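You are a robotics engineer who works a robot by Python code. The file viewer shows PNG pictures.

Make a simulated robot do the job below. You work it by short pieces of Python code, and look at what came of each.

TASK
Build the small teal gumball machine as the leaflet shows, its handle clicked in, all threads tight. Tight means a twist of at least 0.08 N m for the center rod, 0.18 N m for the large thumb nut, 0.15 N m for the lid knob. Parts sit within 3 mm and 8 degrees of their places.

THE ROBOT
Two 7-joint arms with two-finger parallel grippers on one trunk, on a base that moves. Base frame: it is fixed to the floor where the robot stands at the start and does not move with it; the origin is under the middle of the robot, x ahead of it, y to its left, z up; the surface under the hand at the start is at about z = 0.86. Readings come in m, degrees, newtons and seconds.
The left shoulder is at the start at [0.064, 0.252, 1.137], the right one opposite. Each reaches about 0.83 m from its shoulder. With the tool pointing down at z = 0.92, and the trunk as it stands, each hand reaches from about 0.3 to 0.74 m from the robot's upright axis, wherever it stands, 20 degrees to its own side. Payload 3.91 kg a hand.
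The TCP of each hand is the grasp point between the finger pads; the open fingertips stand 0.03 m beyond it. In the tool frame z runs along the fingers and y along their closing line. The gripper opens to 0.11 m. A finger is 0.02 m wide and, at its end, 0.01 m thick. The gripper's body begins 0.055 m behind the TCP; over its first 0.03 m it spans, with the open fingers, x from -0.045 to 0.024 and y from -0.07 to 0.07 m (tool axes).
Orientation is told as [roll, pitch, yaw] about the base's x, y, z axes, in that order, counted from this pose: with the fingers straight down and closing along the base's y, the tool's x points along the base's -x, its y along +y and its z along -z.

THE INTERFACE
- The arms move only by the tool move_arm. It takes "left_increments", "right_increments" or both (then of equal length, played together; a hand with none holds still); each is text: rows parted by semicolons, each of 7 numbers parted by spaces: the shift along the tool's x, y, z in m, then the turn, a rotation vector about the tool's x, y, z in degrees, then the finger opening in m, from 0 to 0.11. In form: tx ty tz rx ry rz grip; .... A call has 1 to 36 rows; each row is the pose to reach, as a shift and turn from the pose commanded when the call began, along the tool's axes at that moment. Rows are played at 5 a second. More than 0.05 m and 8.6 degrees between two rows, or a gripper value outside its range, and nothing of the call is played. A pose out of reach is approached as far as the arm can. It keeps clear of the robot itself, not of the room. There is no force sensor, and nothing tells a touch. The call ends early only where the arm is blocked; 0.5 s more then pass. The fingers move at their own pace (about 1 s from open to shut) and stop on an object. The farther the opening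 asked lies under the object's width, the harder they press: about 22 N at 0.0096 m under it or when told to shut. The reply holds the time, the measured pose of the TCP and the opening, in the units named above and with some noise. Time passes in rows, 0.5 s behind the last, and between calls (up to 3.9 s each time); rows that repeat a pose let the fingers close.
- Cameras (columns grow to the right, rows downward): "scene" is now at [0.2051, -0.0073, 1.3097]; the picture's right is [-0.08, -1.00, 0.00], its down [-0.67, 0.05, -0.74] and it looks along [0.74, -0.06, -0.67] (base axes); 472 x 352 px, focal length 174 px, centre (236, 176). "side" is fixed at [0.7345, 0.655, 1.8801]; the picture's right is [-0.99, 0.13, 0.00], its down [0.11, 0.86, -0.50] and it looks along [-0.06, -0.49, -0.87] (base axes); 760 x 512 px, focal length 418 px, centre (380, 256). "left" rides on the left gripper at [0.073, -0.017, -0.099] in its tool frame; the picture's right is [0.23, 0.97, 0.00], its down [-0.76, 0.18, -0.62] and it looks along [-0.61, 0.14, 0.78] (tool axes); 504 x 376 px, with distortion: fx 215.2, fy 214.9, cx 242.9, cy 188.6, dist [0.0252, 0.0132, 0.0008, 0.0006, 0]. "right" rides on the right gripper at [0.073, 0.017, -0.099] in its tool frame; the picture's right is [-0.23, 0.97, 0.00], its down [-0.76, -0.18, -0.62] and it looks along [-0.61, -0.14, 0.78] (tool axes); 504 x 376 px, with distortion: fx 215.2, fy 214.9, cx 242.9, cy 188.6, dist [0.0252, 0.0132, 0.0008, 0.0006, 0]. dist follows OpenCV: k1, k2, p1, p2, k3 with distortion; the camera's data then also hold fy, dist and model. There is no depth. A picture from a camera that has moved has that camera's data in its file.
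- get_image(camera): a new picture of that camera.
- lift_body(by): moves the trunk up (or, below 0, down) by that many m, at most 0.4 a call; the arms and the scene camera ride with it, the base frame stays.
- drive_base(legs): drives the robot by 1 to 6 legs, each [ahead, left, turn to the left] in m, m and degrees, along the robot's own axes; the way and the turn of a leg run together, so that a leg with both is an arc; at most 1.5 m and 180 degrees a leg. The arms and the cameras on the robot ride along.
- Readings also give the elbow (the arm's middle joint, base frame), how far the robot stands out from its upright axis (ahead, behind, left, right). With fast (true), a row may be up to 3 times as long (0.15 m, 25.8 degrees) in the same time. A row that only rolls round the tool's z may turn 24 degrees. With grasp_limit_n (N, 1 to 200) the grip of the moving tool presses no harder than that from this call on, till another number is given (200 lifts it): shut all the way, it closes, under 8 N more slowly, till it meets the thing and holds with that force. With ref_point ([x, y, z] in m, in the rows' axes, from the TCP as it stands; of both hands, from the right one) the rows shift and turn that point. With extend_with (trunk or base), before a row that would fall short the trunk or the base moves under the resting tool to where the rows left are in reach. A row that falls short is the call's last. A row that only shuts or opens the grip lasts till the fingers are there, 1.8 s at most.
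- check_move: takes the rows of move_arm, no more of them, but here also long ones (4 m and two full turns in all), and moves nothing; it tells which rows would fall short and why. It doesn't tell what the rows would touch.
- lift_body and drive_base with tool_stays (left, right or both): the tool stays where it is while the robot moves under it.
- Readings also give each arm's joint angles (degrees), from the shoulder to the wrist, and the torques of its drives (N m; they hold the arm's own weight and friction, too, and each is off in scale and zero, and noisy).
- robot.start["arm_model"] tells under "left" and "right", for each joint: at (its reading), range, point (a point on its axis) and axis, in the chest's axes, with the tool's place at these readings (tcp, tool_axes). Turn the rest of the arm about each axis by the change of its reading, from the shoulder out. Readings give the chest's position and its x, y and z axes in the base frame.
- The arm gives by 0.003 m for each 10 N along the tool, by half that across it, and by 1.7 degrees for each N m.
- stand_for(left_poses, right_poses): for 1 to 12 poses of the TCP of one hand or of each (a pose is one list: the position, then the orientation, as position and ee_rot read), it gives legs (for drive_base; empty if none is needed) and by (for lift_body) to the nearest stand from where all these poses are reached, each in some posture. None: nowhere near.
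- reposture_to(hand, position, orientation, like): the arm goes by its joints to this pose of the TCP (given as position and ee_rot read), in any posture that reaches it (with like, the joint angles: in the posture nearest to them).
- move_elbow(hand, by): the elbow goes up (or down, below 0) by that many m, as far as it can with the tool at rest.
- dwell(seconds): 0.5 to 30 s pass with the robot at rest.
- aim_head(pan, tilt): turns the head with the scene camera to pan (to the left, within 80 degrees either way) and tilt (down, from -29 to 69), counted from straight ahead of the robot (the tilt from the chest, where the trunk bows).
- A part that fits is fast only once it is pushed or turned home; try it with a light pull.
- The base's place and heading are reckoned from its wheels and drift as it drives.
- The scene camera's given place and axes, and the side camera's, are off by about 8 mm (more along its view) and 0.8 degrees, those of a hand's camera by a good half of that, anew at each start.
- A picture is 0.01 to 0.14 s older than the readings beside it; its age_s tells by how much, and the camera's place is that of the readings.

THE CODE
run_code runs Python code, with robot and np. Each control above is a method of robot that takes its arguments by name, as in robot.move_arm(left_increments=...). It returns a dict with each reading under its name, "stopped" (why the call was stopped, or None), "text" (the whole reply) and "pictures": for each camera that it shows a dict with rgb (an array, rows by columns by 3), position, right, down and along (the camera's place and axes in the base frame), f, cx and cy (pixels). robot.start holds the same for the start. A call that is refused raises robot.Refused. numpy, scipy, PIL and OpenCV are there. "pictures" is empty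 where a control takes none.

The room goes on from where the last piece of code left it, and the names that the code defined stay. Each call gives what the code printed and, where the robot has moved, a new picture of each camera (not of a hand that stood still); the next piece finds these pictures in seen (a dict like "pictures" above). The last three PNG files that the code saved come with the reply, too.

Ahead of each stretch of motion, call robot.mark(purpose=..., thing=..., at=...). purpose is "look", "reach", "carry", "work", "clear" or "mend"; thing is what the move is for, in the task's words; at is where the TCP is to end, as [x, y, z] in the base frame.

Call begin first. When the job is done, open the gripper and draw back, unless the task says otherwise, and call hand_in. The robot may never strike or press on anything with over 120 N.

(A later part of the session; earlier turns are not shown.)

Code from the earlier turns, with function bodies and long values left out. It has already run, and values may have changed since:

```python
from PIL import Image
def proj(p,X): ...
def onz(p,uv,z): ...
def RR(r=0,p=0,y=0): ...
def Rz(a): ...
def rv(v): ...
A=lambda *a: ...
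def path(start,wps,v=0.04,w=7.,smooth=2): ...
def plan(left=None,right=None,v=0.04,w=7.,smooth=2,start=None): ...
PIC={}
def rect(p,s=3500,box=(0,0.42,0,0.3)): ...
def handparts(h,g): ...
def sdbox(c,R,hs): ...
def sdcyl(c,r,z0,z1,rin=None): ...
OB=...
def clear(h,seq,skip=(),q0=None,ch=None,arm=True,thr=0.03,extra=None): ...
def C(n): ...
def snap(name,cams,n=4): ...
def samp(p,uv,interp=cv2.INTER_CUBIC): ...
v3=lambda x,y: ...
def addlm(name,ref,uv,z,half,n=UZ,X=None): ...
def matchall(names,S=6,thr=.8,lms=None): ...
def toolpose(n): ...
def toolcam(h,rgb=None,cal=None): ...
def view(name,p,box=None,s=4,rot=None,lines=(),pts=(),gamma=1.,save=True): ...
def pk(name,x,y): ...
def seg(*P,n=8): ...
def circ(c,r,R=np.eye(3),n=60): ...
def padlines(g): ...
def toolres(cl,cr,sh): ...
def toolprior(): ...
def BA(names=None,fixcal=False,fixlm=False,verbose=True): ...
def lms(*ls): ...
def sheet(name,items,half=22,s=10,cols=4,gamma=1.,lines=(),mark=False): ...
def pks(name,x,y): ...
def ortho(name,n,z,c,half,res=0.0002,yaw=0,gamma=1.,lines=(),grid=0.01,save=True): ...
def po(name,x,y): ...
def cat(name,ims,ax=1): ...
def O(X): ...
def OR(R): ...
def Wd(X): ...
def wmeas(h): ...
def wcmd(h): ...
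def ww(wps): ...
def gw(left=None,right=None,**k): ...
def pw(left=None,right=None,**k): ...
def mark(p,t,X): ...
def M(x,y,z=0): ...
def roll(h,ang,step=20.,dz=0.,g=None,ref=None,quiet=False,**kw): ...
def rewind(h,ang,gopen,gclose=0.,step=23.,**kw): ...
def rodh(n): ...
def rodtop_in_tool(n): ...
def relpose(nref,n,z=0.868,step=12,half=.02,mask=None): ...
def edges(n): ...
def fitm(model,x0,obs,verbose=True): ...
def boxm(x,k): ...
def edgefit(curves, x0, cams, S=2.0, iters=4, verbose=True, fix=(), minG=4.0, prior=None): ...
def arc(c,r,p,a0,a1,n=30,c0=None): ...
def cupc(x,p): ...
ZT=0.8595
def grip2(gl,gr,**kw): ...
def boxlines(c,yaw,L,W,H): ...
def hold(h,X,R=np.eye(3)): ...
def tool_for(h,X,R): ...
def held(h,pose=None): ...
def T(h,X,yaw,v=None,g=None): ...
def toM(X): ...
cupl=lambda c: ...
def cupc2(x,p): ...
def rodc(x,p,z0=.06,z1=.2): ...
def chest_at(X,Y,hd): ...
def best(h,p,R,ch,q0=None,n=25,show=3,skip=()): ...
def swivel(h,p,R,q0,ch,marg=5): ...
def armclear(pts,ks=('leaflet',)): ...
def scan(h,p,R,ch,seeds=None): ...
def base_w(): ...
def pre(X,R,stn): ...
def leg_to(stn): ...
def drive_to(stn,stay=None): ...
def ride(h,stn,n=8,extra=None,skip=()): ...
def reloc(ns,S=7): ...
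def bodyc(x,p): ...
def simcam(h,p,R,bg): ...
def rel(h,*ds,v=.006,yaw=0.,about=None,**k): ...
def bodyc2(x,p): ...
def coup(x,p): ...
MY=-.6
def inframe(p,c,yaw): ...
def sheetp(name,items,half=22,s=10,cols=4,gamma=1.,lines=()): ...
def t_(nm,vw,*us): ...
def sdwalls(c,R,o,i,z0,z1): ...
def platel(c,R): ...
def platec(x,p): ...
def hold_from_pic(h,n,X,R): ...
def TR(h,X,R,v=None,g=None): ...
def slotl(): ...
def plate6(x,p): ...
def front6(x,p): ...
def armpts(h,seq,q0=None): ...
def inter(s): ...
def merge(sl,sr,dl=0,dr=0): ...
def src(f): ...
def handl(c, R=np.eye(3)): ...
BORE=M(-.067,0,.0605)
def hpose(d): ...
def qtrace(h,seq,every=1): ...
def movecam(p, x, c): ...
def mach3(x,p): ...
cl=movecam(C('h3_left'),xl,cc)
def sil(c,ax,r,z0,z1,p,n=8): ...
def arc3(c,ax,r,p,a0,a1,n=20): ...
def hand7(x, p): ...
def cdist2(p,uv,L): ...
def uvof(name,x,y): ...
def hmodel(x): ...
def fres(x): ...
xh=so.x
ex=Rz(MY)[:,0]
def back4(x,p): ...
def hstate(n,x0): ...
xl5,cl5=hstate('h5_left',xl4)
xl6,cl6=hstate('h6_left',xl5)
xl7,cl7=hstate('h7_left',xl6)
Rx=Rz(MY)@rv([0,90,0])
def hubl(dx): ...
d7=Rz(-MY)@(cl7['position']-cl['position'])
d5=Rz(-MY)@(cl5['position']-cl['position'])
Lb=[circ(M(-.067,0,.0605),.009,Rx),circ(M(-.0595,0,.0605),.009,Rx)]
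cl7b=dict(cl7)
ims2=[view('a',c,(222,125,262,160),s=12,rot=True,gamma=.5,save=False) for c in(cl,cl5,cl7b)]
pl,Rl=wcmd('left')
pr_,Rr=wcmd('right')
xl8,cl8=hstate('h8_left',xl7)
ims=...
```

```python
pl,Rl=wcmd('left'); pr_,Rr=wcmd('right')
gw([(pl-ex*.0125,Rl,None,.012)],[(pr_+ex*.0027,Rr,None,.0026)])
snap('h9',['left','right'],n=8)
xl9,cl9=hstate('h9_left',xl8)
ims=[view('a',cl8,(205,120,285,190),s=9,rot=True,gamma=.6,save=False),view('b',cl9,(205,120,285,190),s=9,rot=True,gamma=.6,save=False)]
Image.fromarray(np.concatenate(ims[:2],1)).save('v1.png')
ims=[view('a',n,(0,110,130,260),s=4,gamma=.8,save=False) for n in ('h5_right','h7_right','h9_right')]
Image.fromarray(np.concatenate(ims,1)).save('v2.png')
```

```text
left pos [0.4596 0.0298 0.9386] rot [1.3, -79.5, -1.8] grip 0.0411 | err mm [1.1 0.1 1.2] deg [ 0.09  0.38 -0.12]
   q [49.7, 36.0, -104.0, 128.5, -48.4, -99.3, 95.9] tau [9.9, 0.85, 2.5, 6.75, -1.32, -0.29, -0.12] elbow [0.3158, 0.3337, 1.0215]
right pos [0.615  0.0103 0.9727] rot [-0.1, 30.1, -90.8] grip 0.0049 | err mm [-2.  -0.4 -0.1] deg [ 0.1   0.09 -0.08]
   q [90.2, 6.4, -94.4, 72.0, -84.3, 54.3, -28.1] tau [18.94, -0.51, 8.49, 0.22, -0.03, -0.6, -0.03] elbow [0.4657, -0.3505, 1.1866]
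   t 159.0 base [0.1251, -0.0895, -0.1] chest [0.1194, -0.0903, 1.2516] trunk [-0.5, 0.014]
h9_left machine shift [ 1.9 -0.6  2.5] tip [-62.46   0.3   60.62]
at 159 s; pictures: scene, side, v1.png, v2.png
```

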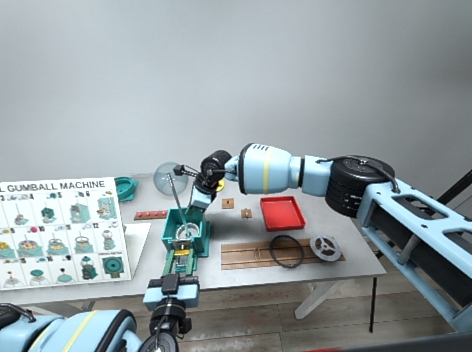

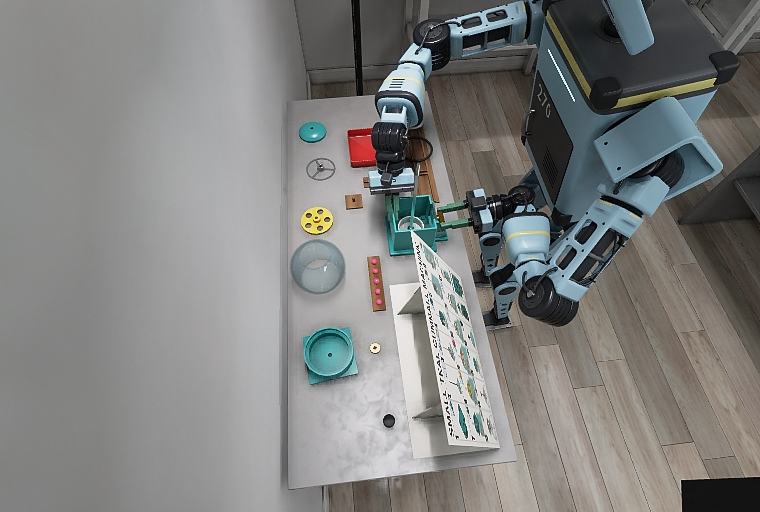

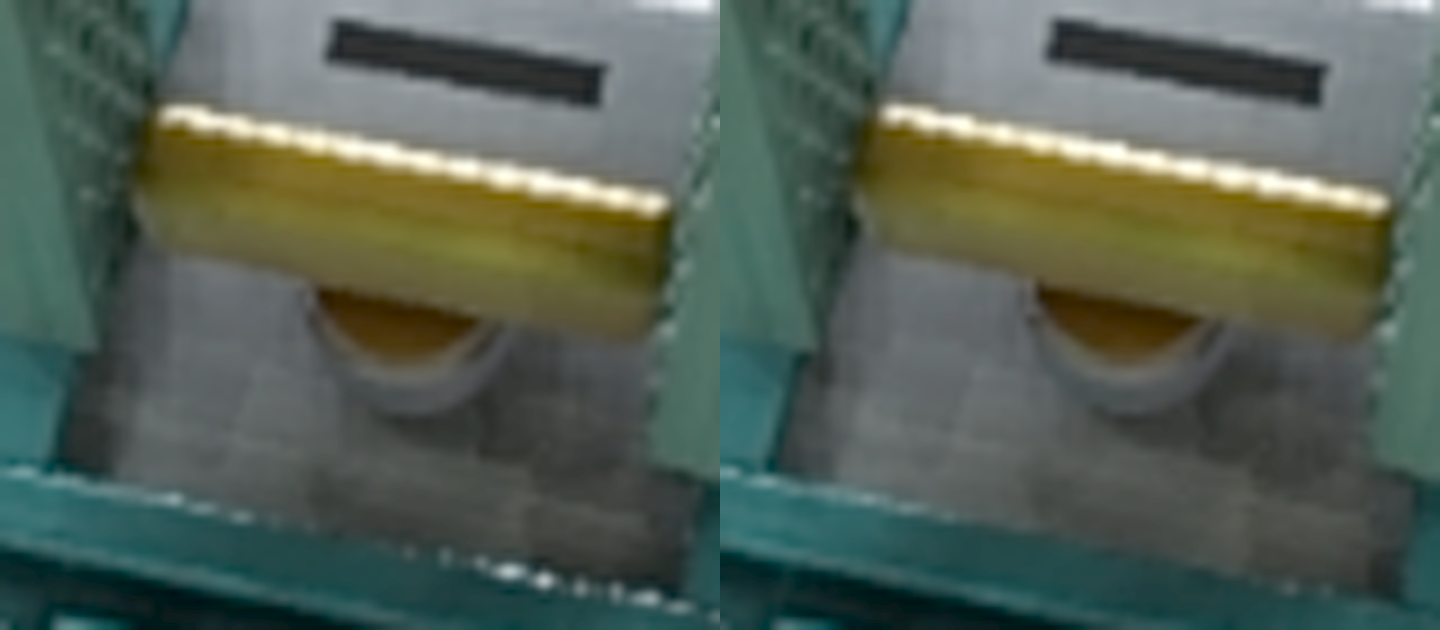

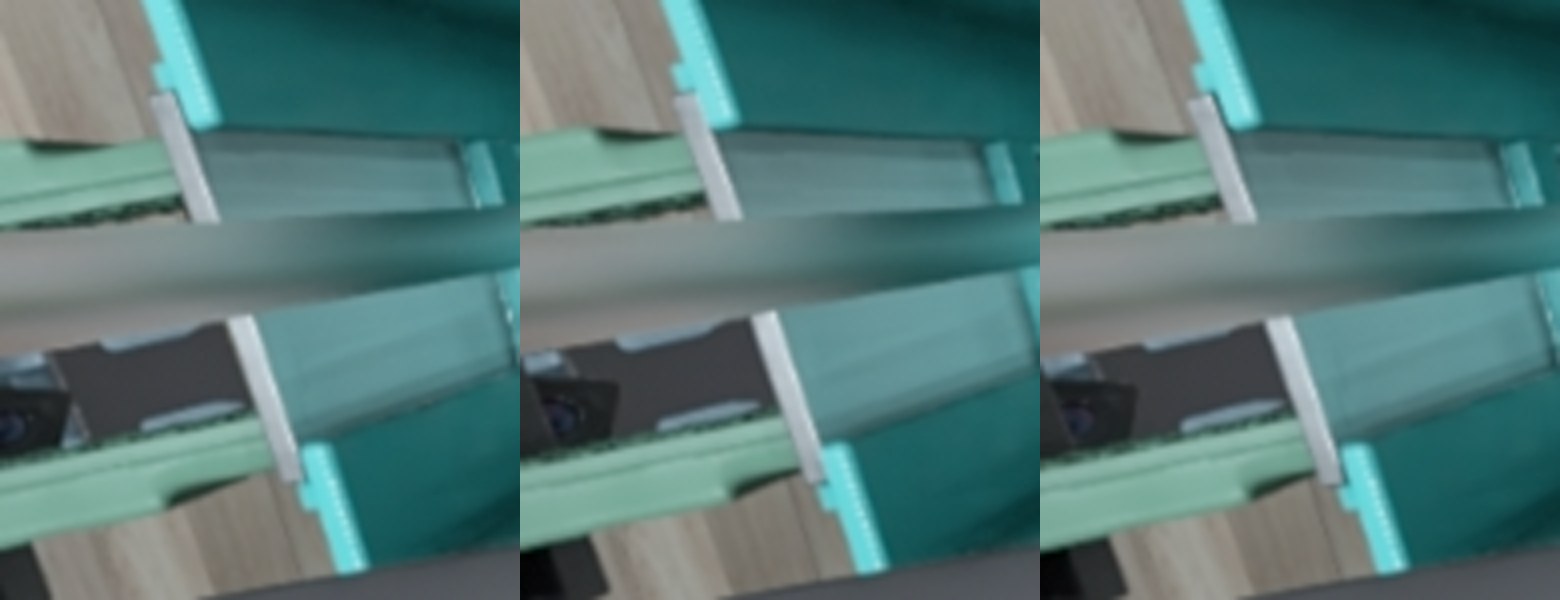

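```python
HC=A(.8126,.350,.89)
print([k for k in PIC])
def vis(X,maxd=.6):
    o=[]
    for n in PIC:
        p=C(n); d=(X-p['position'])@p['along']
        if d>.03 and np.linalg.norm(X-p['position'])<maxd:
            u=proj(p,X); h,w=p['rgb'].shape[:2]
            if 10<u[0]<w-10 and 10<u[1]<(h-10 if p['cam'] in('scene','side') else 215): o.append((round(float(np.linalg.norm(X-p['position'])),2),n))
    return sorted(o)
v=vis(HC); print(v)
sheet('v1',[(n,HC) for d,n in v[:6]],half=80,s=3,cols=3,gamma=.8)
```

```text
['s0_scene', 's0_side', 's0_left', 's0_right', 'l1_left', 'l2_left', 's1_scene', 's1_right', 's1_left', 's2_left', 's2_scene', 'a0_scene', 'a0_left', 'a0_right', 'a1_scene', 'a1_right', 'a1_side', 'a2_right', 'a3_right', 'a3_left', 'a4_right', 'a4_left', 'a4_scene', 'a4_side', 'a5_left', 'a6_left', 'a6_right', 'a7_left', 'a8_left', 'a8_right', 'a9_right', 'a10_right', 'a11_right', 'a12_right', 'a13_right', 'a14_right', 'a15_right', 'b0_left', 'b0_right', 'b0_scene', 'b0_side', 'b1_right', 'b2_right', 'b2_scene', 'b2_left', 'b3_right', 'b4_right', 'b4_left', 'b4_scene', 'b5_right', 'b5_left', 'c0_right', 'c0_scene', 'c1_right', 'c2_right', 'c2_scene', 'c2_left', 'c2_side', 'c3_right', 'c3_scene', 'c3_left', 'c3_side', 'c4_right', 'c4_left', 'd0_left', 'd0_right', 'd0_scene', 'd1_left', 'd1_right', 'd1_scene', 'd2_left', 'd3_left', 'd4_left', 'd4_scene', 'e0_left', 'e0_right', 'e0_scene', 'e1_left', 'e1_right', 'e1_scene', 'e1_side', 'e2_left', 'e2_right', 'e2_scene', 'e2_side', 'e3_left', 'e3_right', 'f0_left', 'f0_right', 'f0_scene', 'f1_right', 'f2_left', 'f2_right', 'f2_scene', 'f3_left', 'f3_right', 'f4_left', 'f4_right', 'f5_left', 'f5_right', 'f6_left', 'f6_right', 'f7_left', 'f7_right', 'f8_left', 'f8_right', 'f9_left', 'f9_right', 'f10_right', 'f11_right',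 'f11_left', 'h0_scene', 'h0_side', 'h0_left', 'h0_right', 'h1_scene', 'h1_side', 'h1_left', 'h1_right', 'h2_left', 'h2_scene', 'h3_scene', 'h3_side', 'h3_left', 'h3_right', 'h4_left', 'h4_right', 'h5_left', 'h5_right', 'h6_left', 'h6_right', 'h7_left', 'h7_right', 'h7_scene', 'h7_side', 'h7b_left', 'h8_left', 'h9_left', 'h9_right']
[(0.31, 'd3_left'), (0.35, 'd2_left'), (0.48, 'c1_right'), (0.48, 'e2_left'), (0.49, 'l1_left'), (0.49, 'l2_left'), (0.49, 's1_left'), (0.5, 'd0_left'), (0.5, 'd1_left'), (0.5, 'e1_left'), (0.51, 'c0_right'), (0.52, 'c3_right'), (0.52, 'c4_right'), (0.54, 'd4_left'), (0.54, 'f11_right'), (0.54, 'h0_right'), (0.55, 'f10_right'), (0.55, 'f3_right'), (0.55, 'f4_right'), (0.55, 'f5_right'), (0.55, 'f6_right'), (0.55, 'f7_right'), (0.55, 'f8_right'), (0.55, 'f9_right'), (0.56, 'f2_right'), (0.57, 'h6_left'), (0.57, 'h7_left'), (0.57, 'h7b_left'), (0.57, 'h8_left'), (0.58, 'e0_left'), (0.58, 'h4_left'), (0.58, 'h5_left'), (0.58, 'h9_left'), (0.6, 'h3_left')]
at 159 s; pictures: v1.png
```

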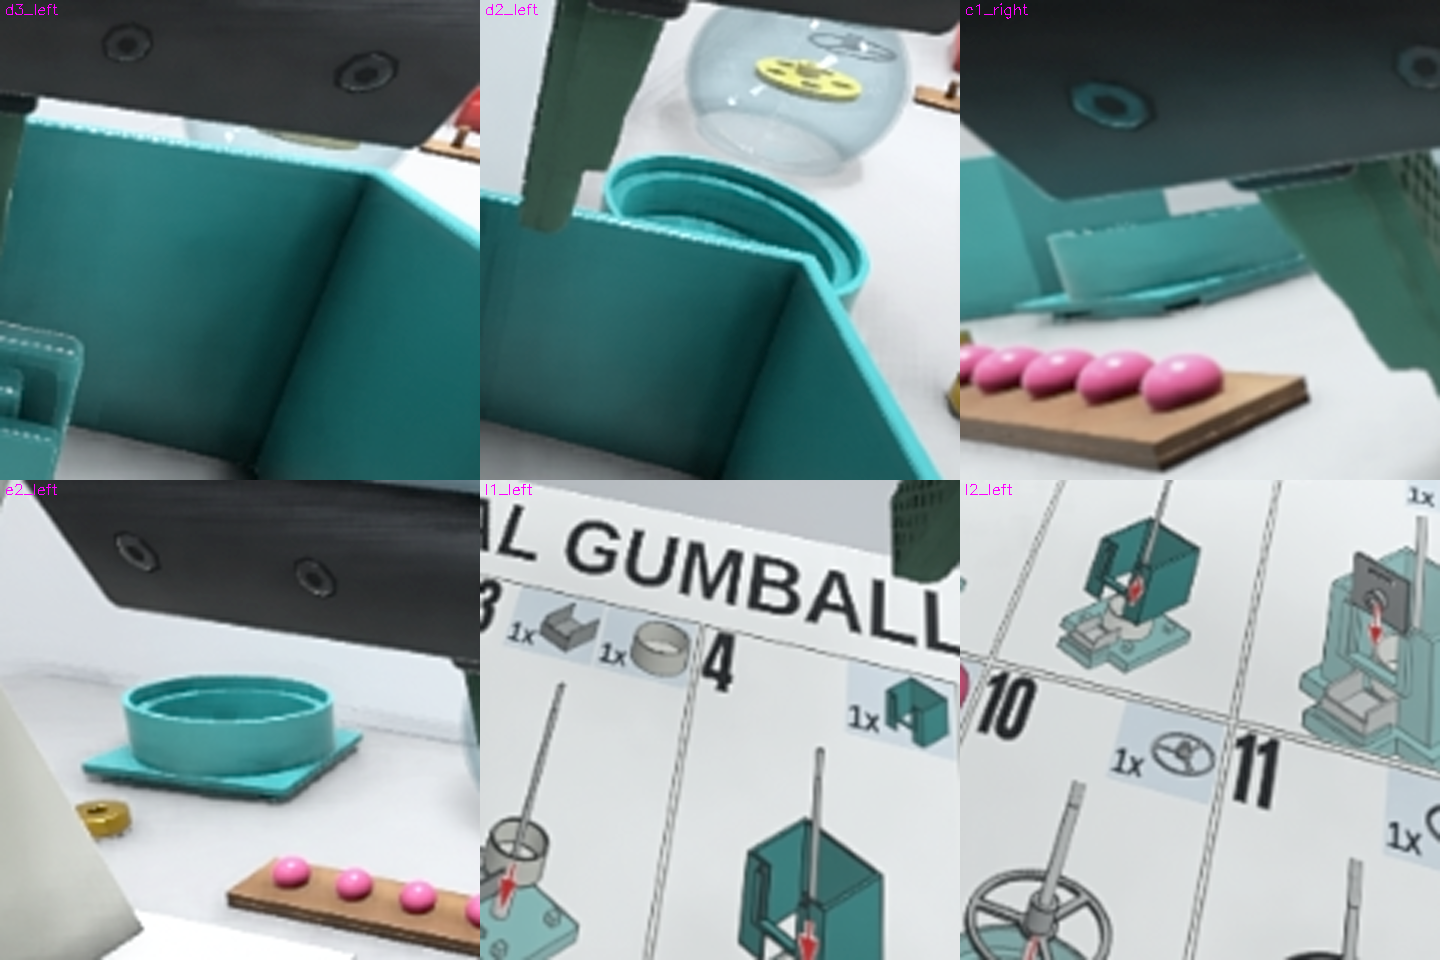

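```python
sheet('v1',[(n,HC) for n in ('e2_left','d0_left','d1_left','e1_left','h7_side','h9_left')],half=48,s=5,cols=3,gamma=.8)
view('v2','l1_left',s=3,rot=True)
view('v3','l2_left',s=3,rot=True)
```

```text
at 159 s; pictures: v1.png, v2.png, v3.png
```

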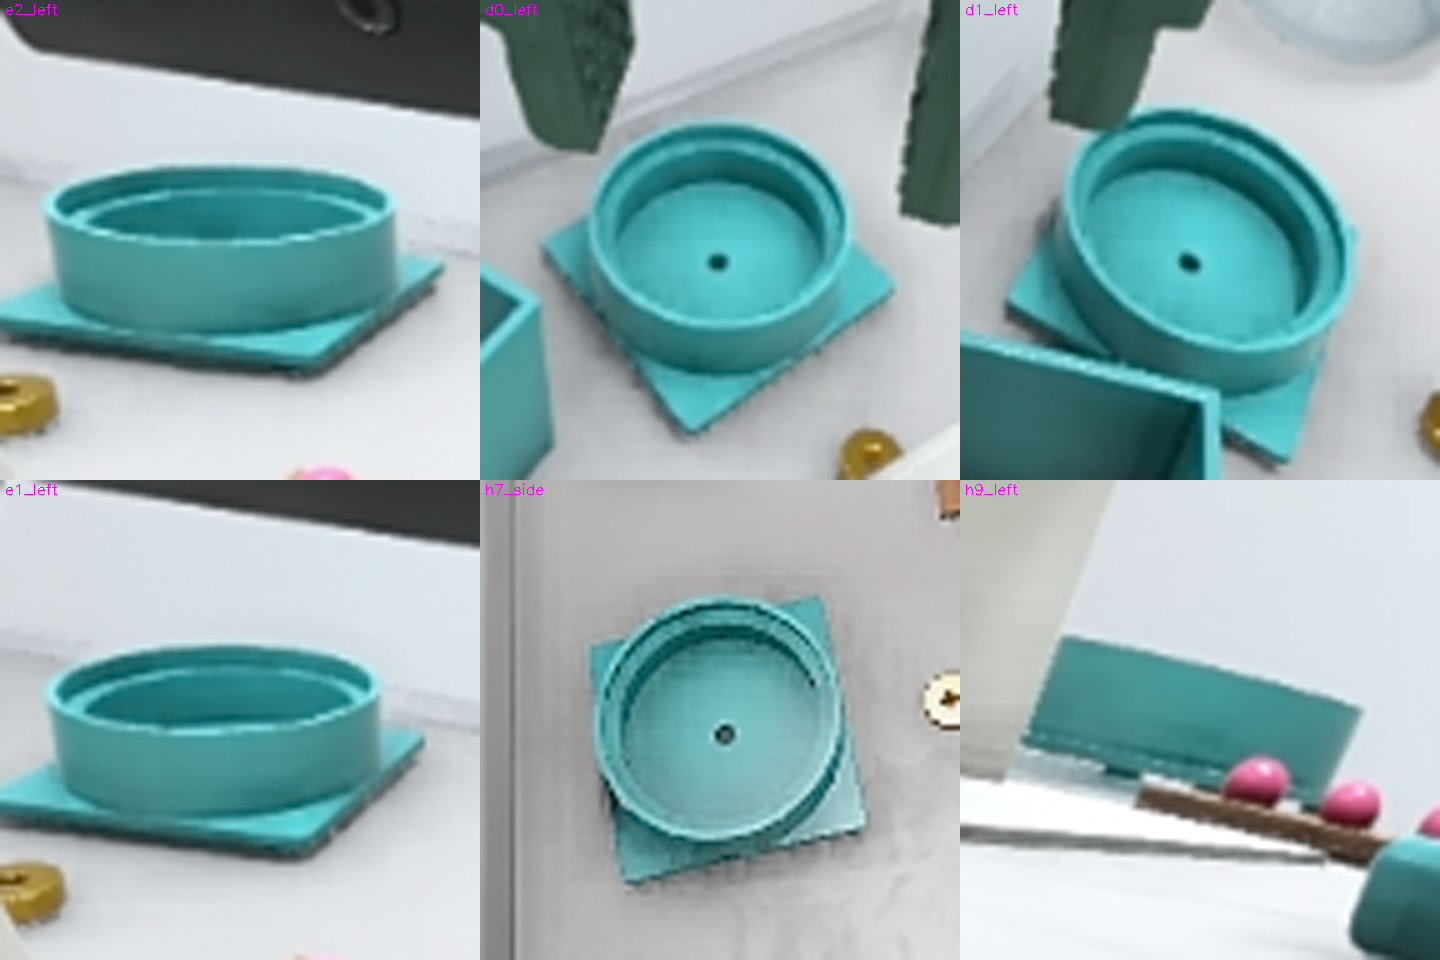

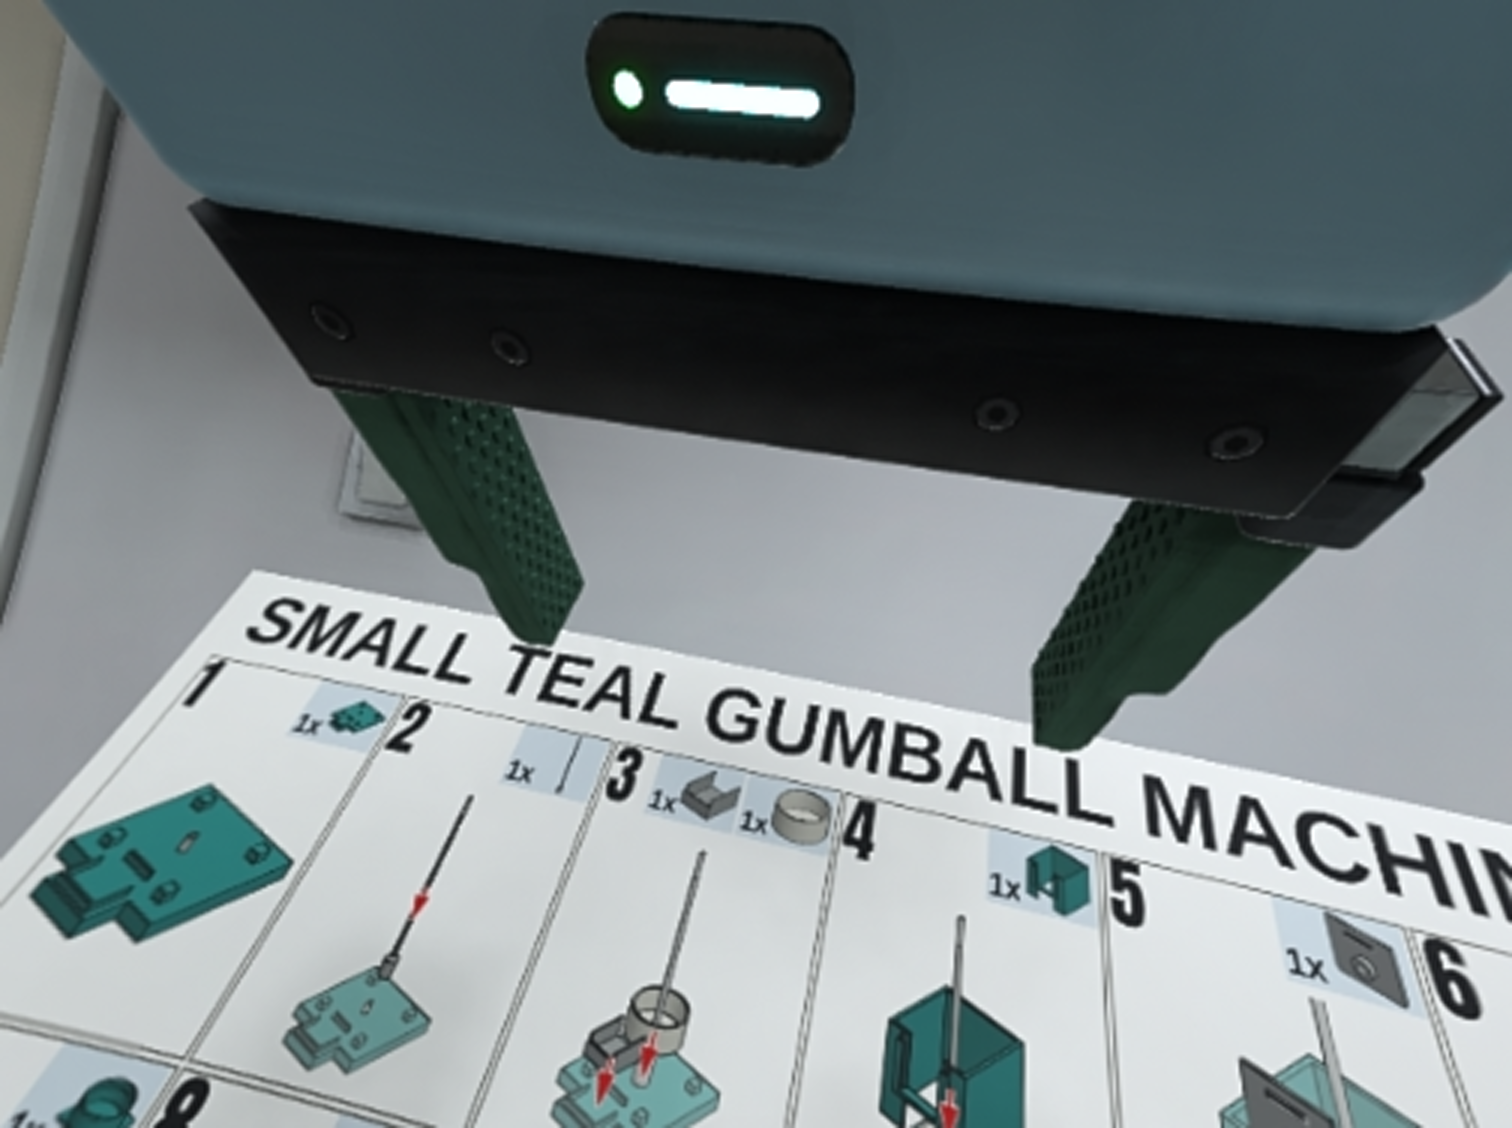

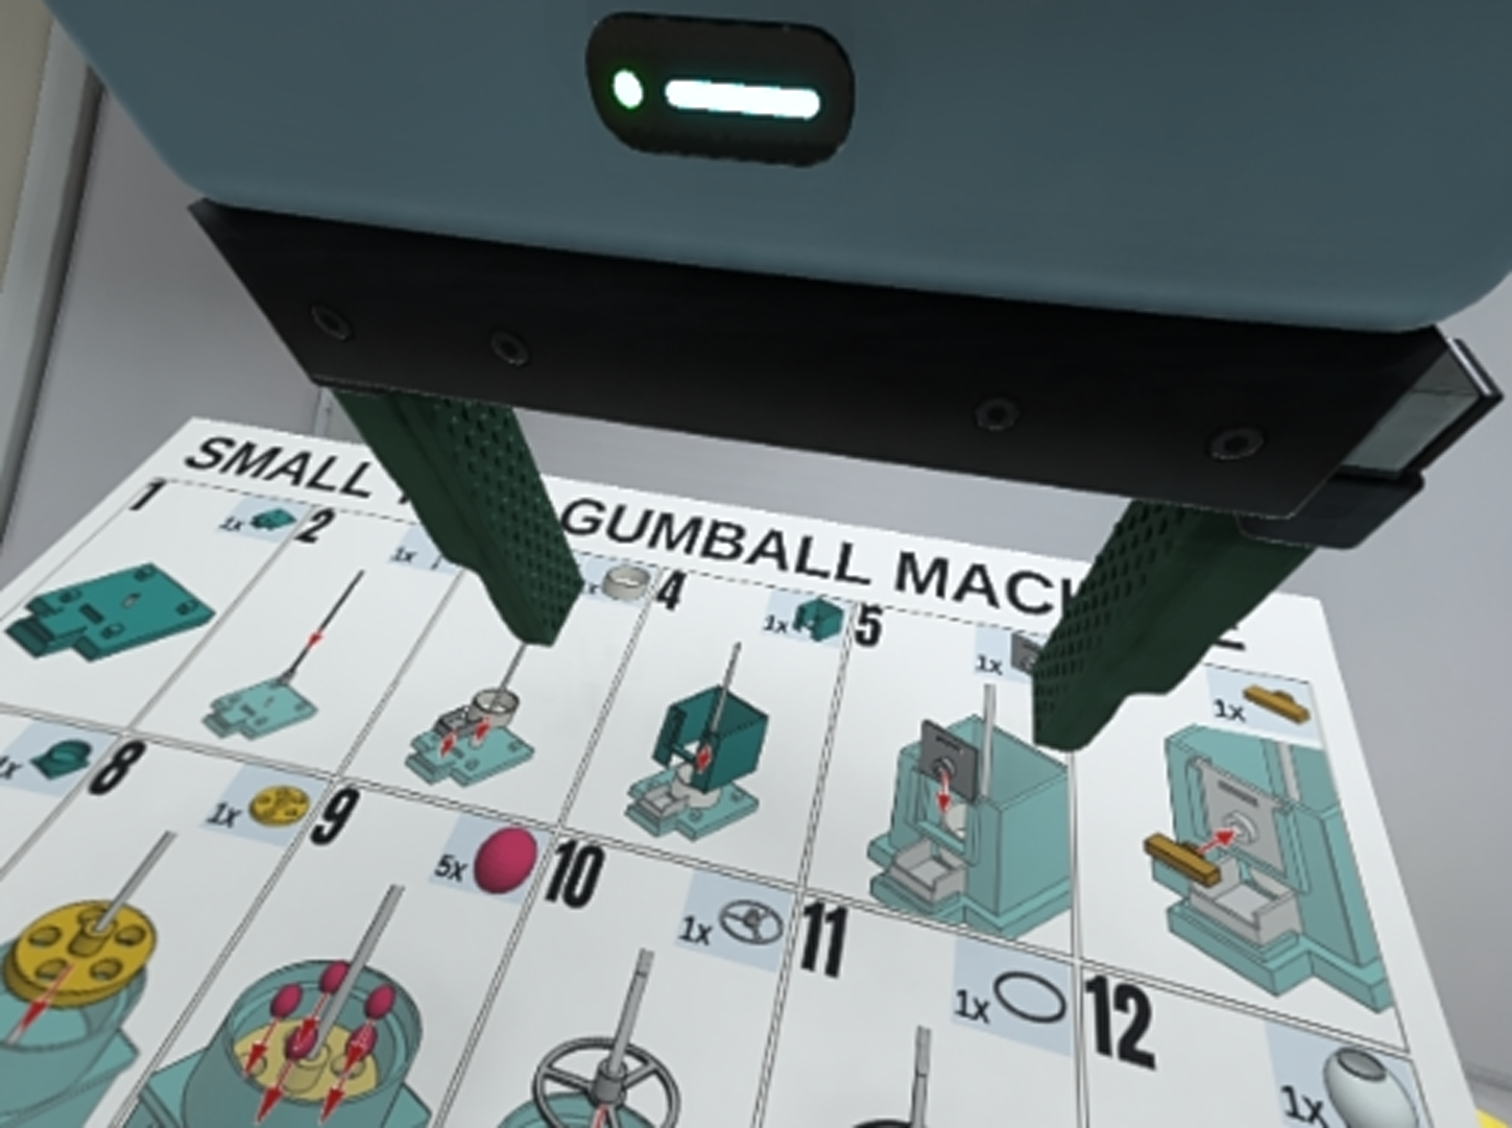

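```python
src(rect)
# rectify the leaflet from several stored pictures
o=A(.452,.60,.865); eu=A(0,-1,0); ev=A(.151,0,.26); Lh=np.linalg.norm(ev); ev/=Lh
def leaf(n,u0,u1,v0,v1,res=.00025):
    p=C(n); u,v=np.meshgrid(np.arange(u0,u1,res),np.arange(v1,v0,-res)); X=o+u[...,None]*eu+v[...,None]*ev
    return np.clip(samp(p,proj(p,X.reshape(-1,3)).reshape(u.shape+(2,))),0,255).astype(np.uint8)
for X in (o+eu*.05+ev*.14,o+eu*.2+ev*.14,o+eu*.2+ev*.05,o+eu*.37+ev*.05): print(vis(X,.42))
```

```text
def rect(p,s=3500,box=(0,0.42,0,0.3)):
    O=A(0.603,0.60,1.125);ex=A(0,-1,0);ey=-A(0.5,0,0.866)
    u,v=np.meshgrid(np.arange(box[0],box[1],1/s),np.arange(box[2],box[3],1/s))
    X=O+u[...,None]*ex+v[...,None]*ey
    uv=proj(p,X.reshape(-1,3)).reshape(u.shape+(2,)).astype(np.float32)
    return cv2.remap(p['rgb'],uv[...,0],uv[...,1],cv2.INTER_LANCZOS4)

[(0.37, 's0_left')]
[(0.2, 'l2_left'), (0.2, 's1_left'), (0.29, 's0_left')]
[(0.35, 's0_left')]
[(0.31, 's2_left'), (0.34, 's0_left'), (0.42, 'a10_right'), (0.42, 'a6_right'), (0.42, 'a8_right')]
at 159 s; pictures: none, as the robot has not moved
```

```python
Image.fromarray(rect(C('s0_left'),3400,(0,.42,.1,.3))).save('v1.png')
Image.fromarray(rect(C('s2_left'),3400,(0,.42,.1,.3))).save('v2.png')
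```

```text
at 159 s; pictures: v1.png, v2.png
```

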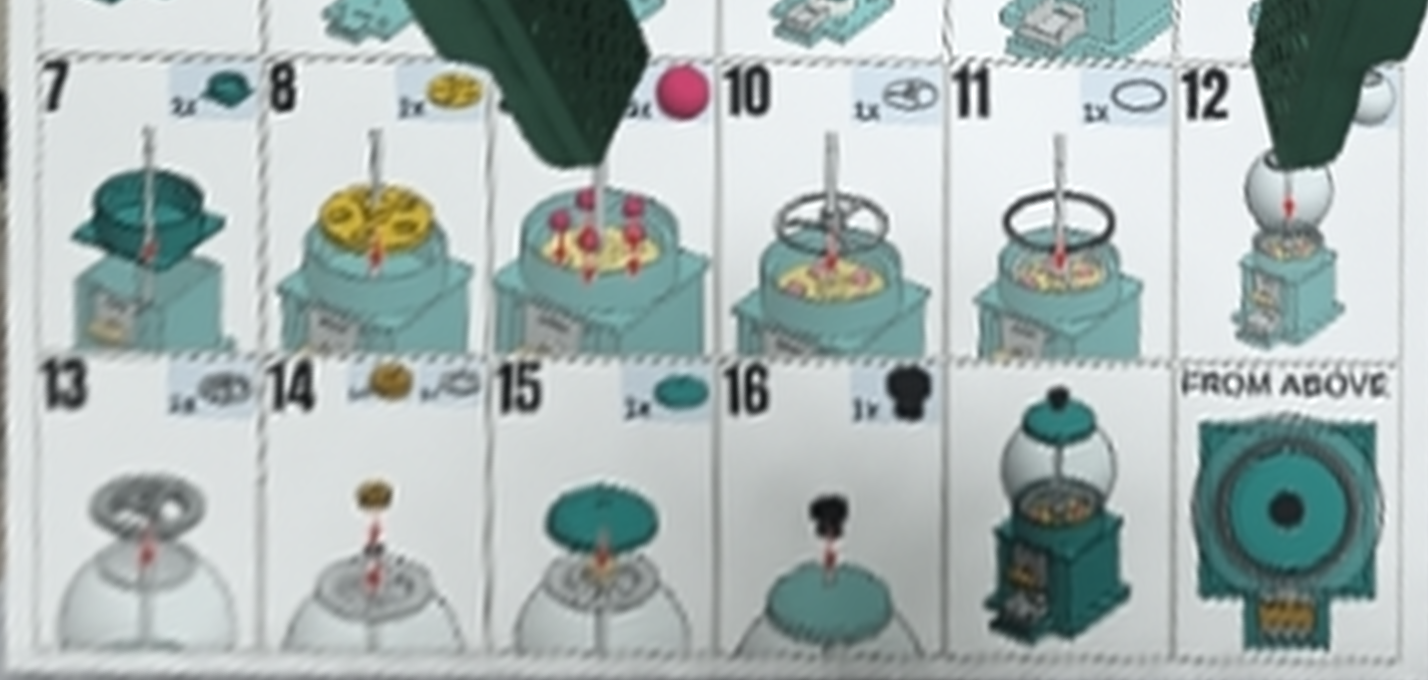

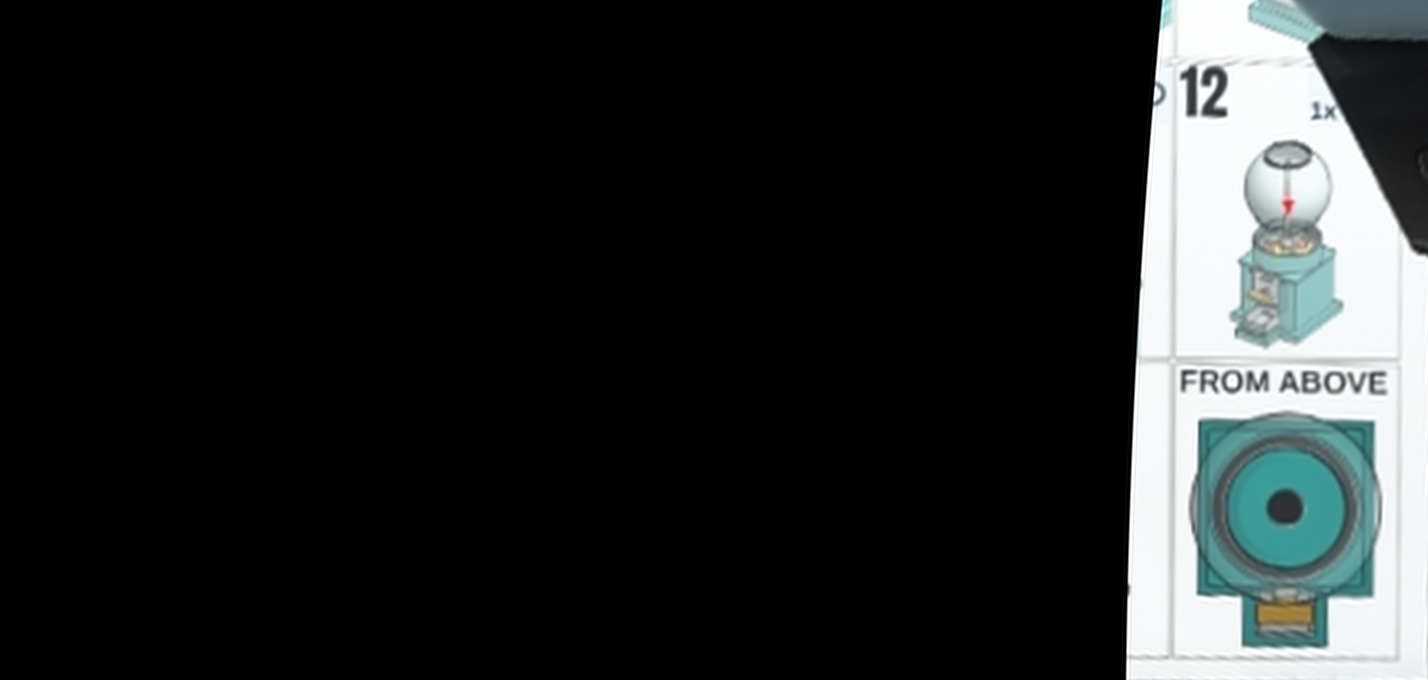

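```python
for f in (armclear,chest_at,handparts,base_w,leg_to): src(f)
def hopc(x,p):
    cx,cy,yaw,a,zp,ro,zt,ri,zl,rl,rh=x; c=lambda z:A(cx,cy,z); f=lambda u,v,z:c(z)+Rz(yaw)@A(u*a,v*a,0)
    L=[circ(c(zt),ro)[:],circ(c(zt),ri),arc(c(zl),rl,p,110,250),arc(c(zp),ro,p,-70,70)]
    for (u0,v0),(u1,v1) in (((1,1),(1,-1)),((1,-1),(-1,-1)),((-1,-1),(-1,1)),((-1,1),(1,1))):
        m=f((u0+u1)/2,(v0+v1)/2,zp); nrm=m-c(zp)
        for t0,t1 in ((.03,.2),(.8,.97)): L.append(seg(f(u0+(u1-u0)*t0,v0+(v1-v0)*t0,zp),f(u0+(u1-u0)*t1,v0+(v1-v0)*t1,zp),n=6))
    if p['position'][2]>1.1: L.append(circ(c(zp),rh,n=16))
    return L
x0=A(.8126,.350,3,.0585,.870,.058,.905,.0545,.896,.048,.005)
ns=('e2_left','d0_left','d1_left','e1_left','h7_side')
sheet('v1',[(n,HC) for n in ns],half=48,s=5,cols=3,gamma=.8,lines=hopc(x0,C('d0_left')))
```

```text
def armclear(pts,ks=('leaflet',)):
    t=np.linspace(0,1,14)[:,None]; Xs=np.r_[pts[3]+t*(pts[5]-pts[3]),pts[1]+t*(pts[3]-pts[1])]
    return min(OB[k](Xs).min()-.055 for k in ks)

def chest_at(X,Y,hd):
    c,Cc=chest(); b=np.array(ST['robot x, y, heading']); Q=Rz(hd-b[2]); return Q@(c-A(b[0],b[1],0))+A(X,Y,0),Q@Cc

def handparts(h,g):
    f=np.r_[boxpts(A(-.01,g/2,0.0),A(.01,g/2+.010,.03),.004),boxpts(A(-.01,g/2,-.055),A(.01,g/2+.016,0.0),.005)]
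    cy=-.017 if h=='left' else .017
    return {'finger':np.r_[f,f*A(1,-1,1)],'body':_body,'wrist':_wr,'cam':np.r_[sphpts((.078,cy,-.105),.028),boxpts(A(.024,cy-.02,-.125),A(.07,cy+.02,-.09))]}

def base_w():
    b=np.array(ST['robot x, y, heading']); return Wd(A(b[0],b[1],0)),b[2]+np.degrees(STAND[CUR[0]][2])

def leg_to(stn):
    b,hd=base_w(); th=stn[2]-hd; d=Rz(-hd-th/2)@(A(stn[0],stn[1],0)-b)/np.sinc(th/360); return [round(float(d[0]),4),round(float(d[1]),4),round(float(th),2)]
at 159 s; pictures: v1.png
```

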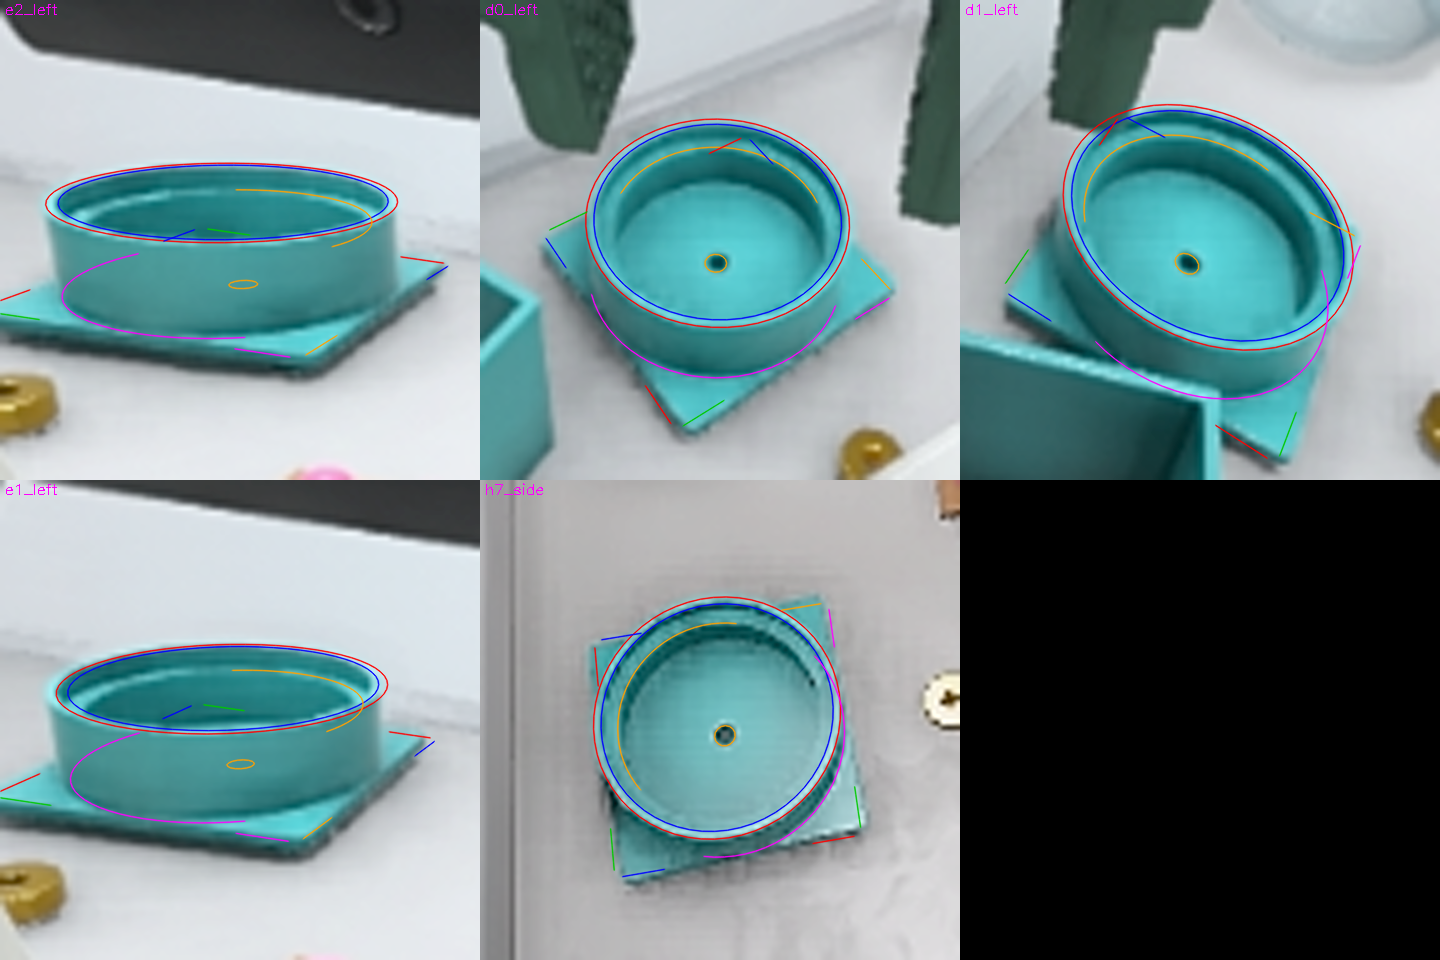

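```python
xhop=edgefit(hopc,x0,[C(n) for n in('e2_left','d0_left','d1_left','h7_side')],S=1.5)
HC=A(xhop[0],xhop[1],xhop[4]); HY=xhop[2]
def wallgrasp(c,yaw,pitch,side,r=.0525,dz=.017,beyond=.016):
    R=RR(0,pitch,yaw); P=np.array(c)+Rz(yaw)@A(0,side*r,0)+A(0,0,dz); return P-R[:,2]*beyond,R
import time
t0=time.time()
res=[]
for h,stands in (('left',[(.25,.0,0),(.25,.1,0),(.25,.2,-10),(.25,.3,-20),(.24,.4,-30)]),('right',[(.25,.1,15),(.25,.2,15),(.25,.1,0),(.25,.3,0)])):
  for stn in stands:
    ch=chest_at(*stn); row=[]
    for pitch in (35,-35):
      for yaw in (-180,-135,-90,-45,0,45,90,135):
        for side in (1,-1):
            p,R=wallgrasp(HC,yaw,pitch,side)
            if (p-R[:,2]*.2)[0]>.87: continue
            seeds=[[120,40,-110,90,70,-70,50],[130,50,-120,80,100,-50,-60]] if h=='left' else [[110,20,-100,90,-80,80,-50],[110,20,-100,90,-80,80,80]]
            al=[]
            for s_ in seeds:
                al=swivel(h,p,R,s_,ch)
                if al: break
            if al:
                d=[armclear(o[1],('leaflet','rod','globe','wall')) for o in al]; i=int(np.argmax(d)); row.append((round(d[i]*1e3),pitch,yaw,side,np.round(al[i][0]).astype(int).tolist()))
    print(h,stn,sorted(row,reverse=True)[:4],round(time.time()-t0))
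```

```text
[0.8117 0.3506 6.2876 0.0586 0.8704 0.0566 0.9037 0.0564 0.8972 0.0471 0.0045] n 882 med 0.22
left (0.25, 0.0, 0) [(17, -35, -45, 1, [104, 4, 139, 62, -82, -62, -121]), (16, 35, 135, -1, [103, 3, 138, 62, -81, -63, 60]), (12, -35, 90, 1, [106, 25, -138, 79, 83, -75, 147]), (11, 35, -90, -1, [106, 26, -137, 79, 82, -75, -33])] 1
left (0.25, 0.1, 0) [(23, 35, -135, 1, [106, 10, -139, 73, 73, -58, -58]), (23, -35, 45, -1, [106, 10, -139, 73, 73, -59, 122]), (22, 35, -90, -1, [107, 11, -140, 75, 93, -75, -28]), (22, -35, 90, 1, [107, 11, -140, 75, 93, -76, 152])] 1
left (0.25, 0.2, -10) [(45, 35, -135, 1, [106, 10, -138, 76, 75, -65, -49]), (45, -35, 45, -1, [106, 10, -138, 76, 75, -65, 131]), (44, 35, -90, -1, [107, 11, -139, 78, 97, -79, -17]), (43, -35, 90, 1, [106, 11, -138, 78, 96, -80, 163])] 1
left (0.25, 0.3, -20) [(60, 35, -135, 1, [105, 9, -137, 74, 80, -70, -44]), (60, -35, 45, -1, [105, 9, -137, 74, 80, -70, 136]), (59, 35, -90, -1, [106, 10, -137, 76, 103, -82, -11]), (52, 35, 90, 1, [111, 47, -141, 100, 132, -17, 122])] 2
left (0.24, 0.4, -30) [(76, 35, 90, 1, [111, 46, -140, 102, 107, -12, 156]), (76, -35, -45, 1, [108, 48, -137, 101, 40, -28, 75]), (74, -35, -90, -1, [109, 48, -137, 102, 103, -14, -22]), (59, 35, -135, 1, [104, 5, -141, 63, 91, -70, -44])] 2
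right (0.25, 0.1, 15) [(26, 35, -90, -1, [101, -9, -140, 53, -17, 25, -56]), (25, -35, 90, 1, [101, -9, -139, 53, -19, 25, 125]), (24, 35, -135, 1, [100, -9, -139, 51, -82, 22, 40]), (23, -35, 45, -1, [100, -8, -138, 51, -84, 23, -139])] 3
right (0.25, 0.2, 15) [(47, 35, -90, -1, [107, 6, -141, 75, -19, 16, -61]), (46, -35, 90, 1, [107, 7, -140, 75, -21, 16, 121]), (44, 35, -135, 1, [106, 7, -140, 74, -110, 19, 64]), (40, -35, 45, -1, [105, 9, -136, 74, -111, 22, -119])] 3
right (0.25, 0.1, 0) [] 4
right (0.25, 0.3, 0) [(33, 35, -135, 1, [104, 3, -137, 67, -82, 16, 24]), (33, -35, 45, -1, [104, 2, -138, 67, -80, 15, -156]), (31, 35, -90, -1, [105, 2, -138, 69, -16, 27, -75]), (31, -35, 90, 1, [104, 3, -137, 69, -19, 27, 107])] 5
at 159 s; pictures: none, as the robot has not moved
```

```python
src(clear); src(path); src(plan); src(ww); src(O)
p=C('h7_side')
for uv in ((795/2,628/2),(828/2,835/2),(780/2,570/2),(828/2,915/2)): print(np.round(onz(p,A(*uv),ZT+.004),3))
import inspect
print(inspect.getclosurevars(OB['leafstand']).nonlocals, inspect.getclosurevars(OB['leaflet']).nonlocals); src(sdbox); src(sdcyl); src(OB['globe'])
```

```text
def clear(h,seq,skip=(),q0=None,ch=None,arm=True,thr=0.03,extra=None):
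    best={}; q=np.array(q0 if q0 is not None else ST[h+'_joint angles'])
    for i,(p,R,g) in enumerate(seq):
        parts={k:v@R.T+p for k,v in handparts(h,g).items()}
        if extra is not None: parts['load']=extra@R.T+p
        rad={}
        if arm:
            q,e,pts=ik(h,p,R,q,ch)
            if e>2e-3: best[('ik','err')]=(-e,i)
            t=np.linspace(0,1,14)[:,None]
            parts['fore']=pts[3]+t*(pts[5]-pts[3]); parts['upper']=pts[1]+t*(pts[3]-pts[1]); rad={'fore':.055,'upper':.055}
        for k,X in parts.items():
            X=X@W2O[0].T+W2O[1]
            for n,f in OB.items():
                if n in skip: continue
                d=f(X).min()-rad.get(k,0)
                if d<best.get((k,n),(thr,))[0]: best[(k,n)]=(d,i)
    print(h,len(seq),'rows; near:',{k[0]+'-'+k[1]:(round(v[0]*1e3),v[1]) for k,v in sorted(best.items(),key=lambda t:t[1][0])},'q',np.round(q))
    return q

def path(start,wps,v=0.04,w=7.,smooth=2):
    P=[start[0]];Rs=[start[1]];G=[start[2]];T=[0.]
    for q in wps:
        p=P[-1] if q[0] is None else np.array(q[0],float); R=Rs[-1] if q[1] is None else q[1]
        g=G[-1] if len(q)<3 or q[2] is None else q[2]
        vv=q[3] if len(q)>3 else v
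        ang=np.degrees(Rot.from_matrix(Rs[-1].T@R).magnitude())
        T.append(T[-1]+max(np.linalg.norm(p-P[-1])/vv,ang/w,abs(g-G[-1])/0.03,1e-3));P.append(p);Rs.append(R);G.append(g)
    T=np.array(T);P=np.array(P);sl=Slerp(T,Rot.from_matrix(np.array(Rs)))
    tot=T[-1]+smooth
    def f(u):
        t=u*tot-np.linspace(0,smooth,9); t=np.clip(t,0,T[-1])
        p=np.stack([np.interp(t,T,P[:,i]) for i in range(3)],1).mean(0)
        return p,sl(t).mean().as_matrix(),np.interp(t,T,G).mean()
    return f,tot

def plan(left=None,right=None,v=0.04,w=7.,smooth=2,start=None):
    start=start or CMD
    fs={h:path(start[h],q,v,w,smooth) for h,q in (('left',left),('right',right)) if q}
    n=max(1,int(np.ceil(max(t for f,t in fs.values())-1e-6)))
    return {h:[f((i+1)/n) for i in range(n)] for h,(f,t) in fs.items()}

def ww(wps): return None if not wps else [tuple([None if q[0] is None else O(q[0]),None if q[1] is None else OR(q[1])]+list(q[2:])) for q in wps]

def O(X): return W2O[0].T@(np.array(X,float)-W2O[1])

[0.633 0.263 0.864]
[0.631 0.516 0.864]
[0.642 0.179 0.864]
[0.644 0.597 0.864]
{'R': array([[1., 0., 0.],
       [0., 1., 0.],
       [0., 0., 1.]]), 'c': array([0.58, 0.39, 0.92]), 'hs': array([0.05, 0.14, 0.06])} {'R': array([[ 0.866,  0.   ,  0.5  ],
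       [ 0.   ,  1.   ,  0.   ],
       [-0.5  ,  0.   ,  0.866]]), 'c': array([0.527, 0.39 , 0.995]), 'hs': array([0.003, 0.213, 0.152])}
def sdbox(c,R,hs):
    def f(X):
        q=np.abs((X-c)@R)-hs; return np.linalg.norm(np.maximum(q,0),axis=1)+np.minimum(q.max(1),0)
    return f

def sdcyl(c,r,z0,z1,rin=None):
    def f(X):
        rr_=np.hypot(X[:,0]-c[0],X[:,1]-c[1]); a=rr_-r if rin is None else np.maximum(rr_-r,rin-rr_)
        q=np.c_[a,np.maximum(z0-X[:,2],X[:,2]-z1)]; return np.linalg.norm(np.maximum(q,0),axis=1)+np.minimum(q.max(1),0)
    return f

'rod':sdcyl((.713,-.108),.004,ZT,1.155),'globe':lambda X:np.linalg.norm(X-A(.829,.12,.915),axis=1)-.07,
at 159 s; pictures: none, as the robot has not moved
```

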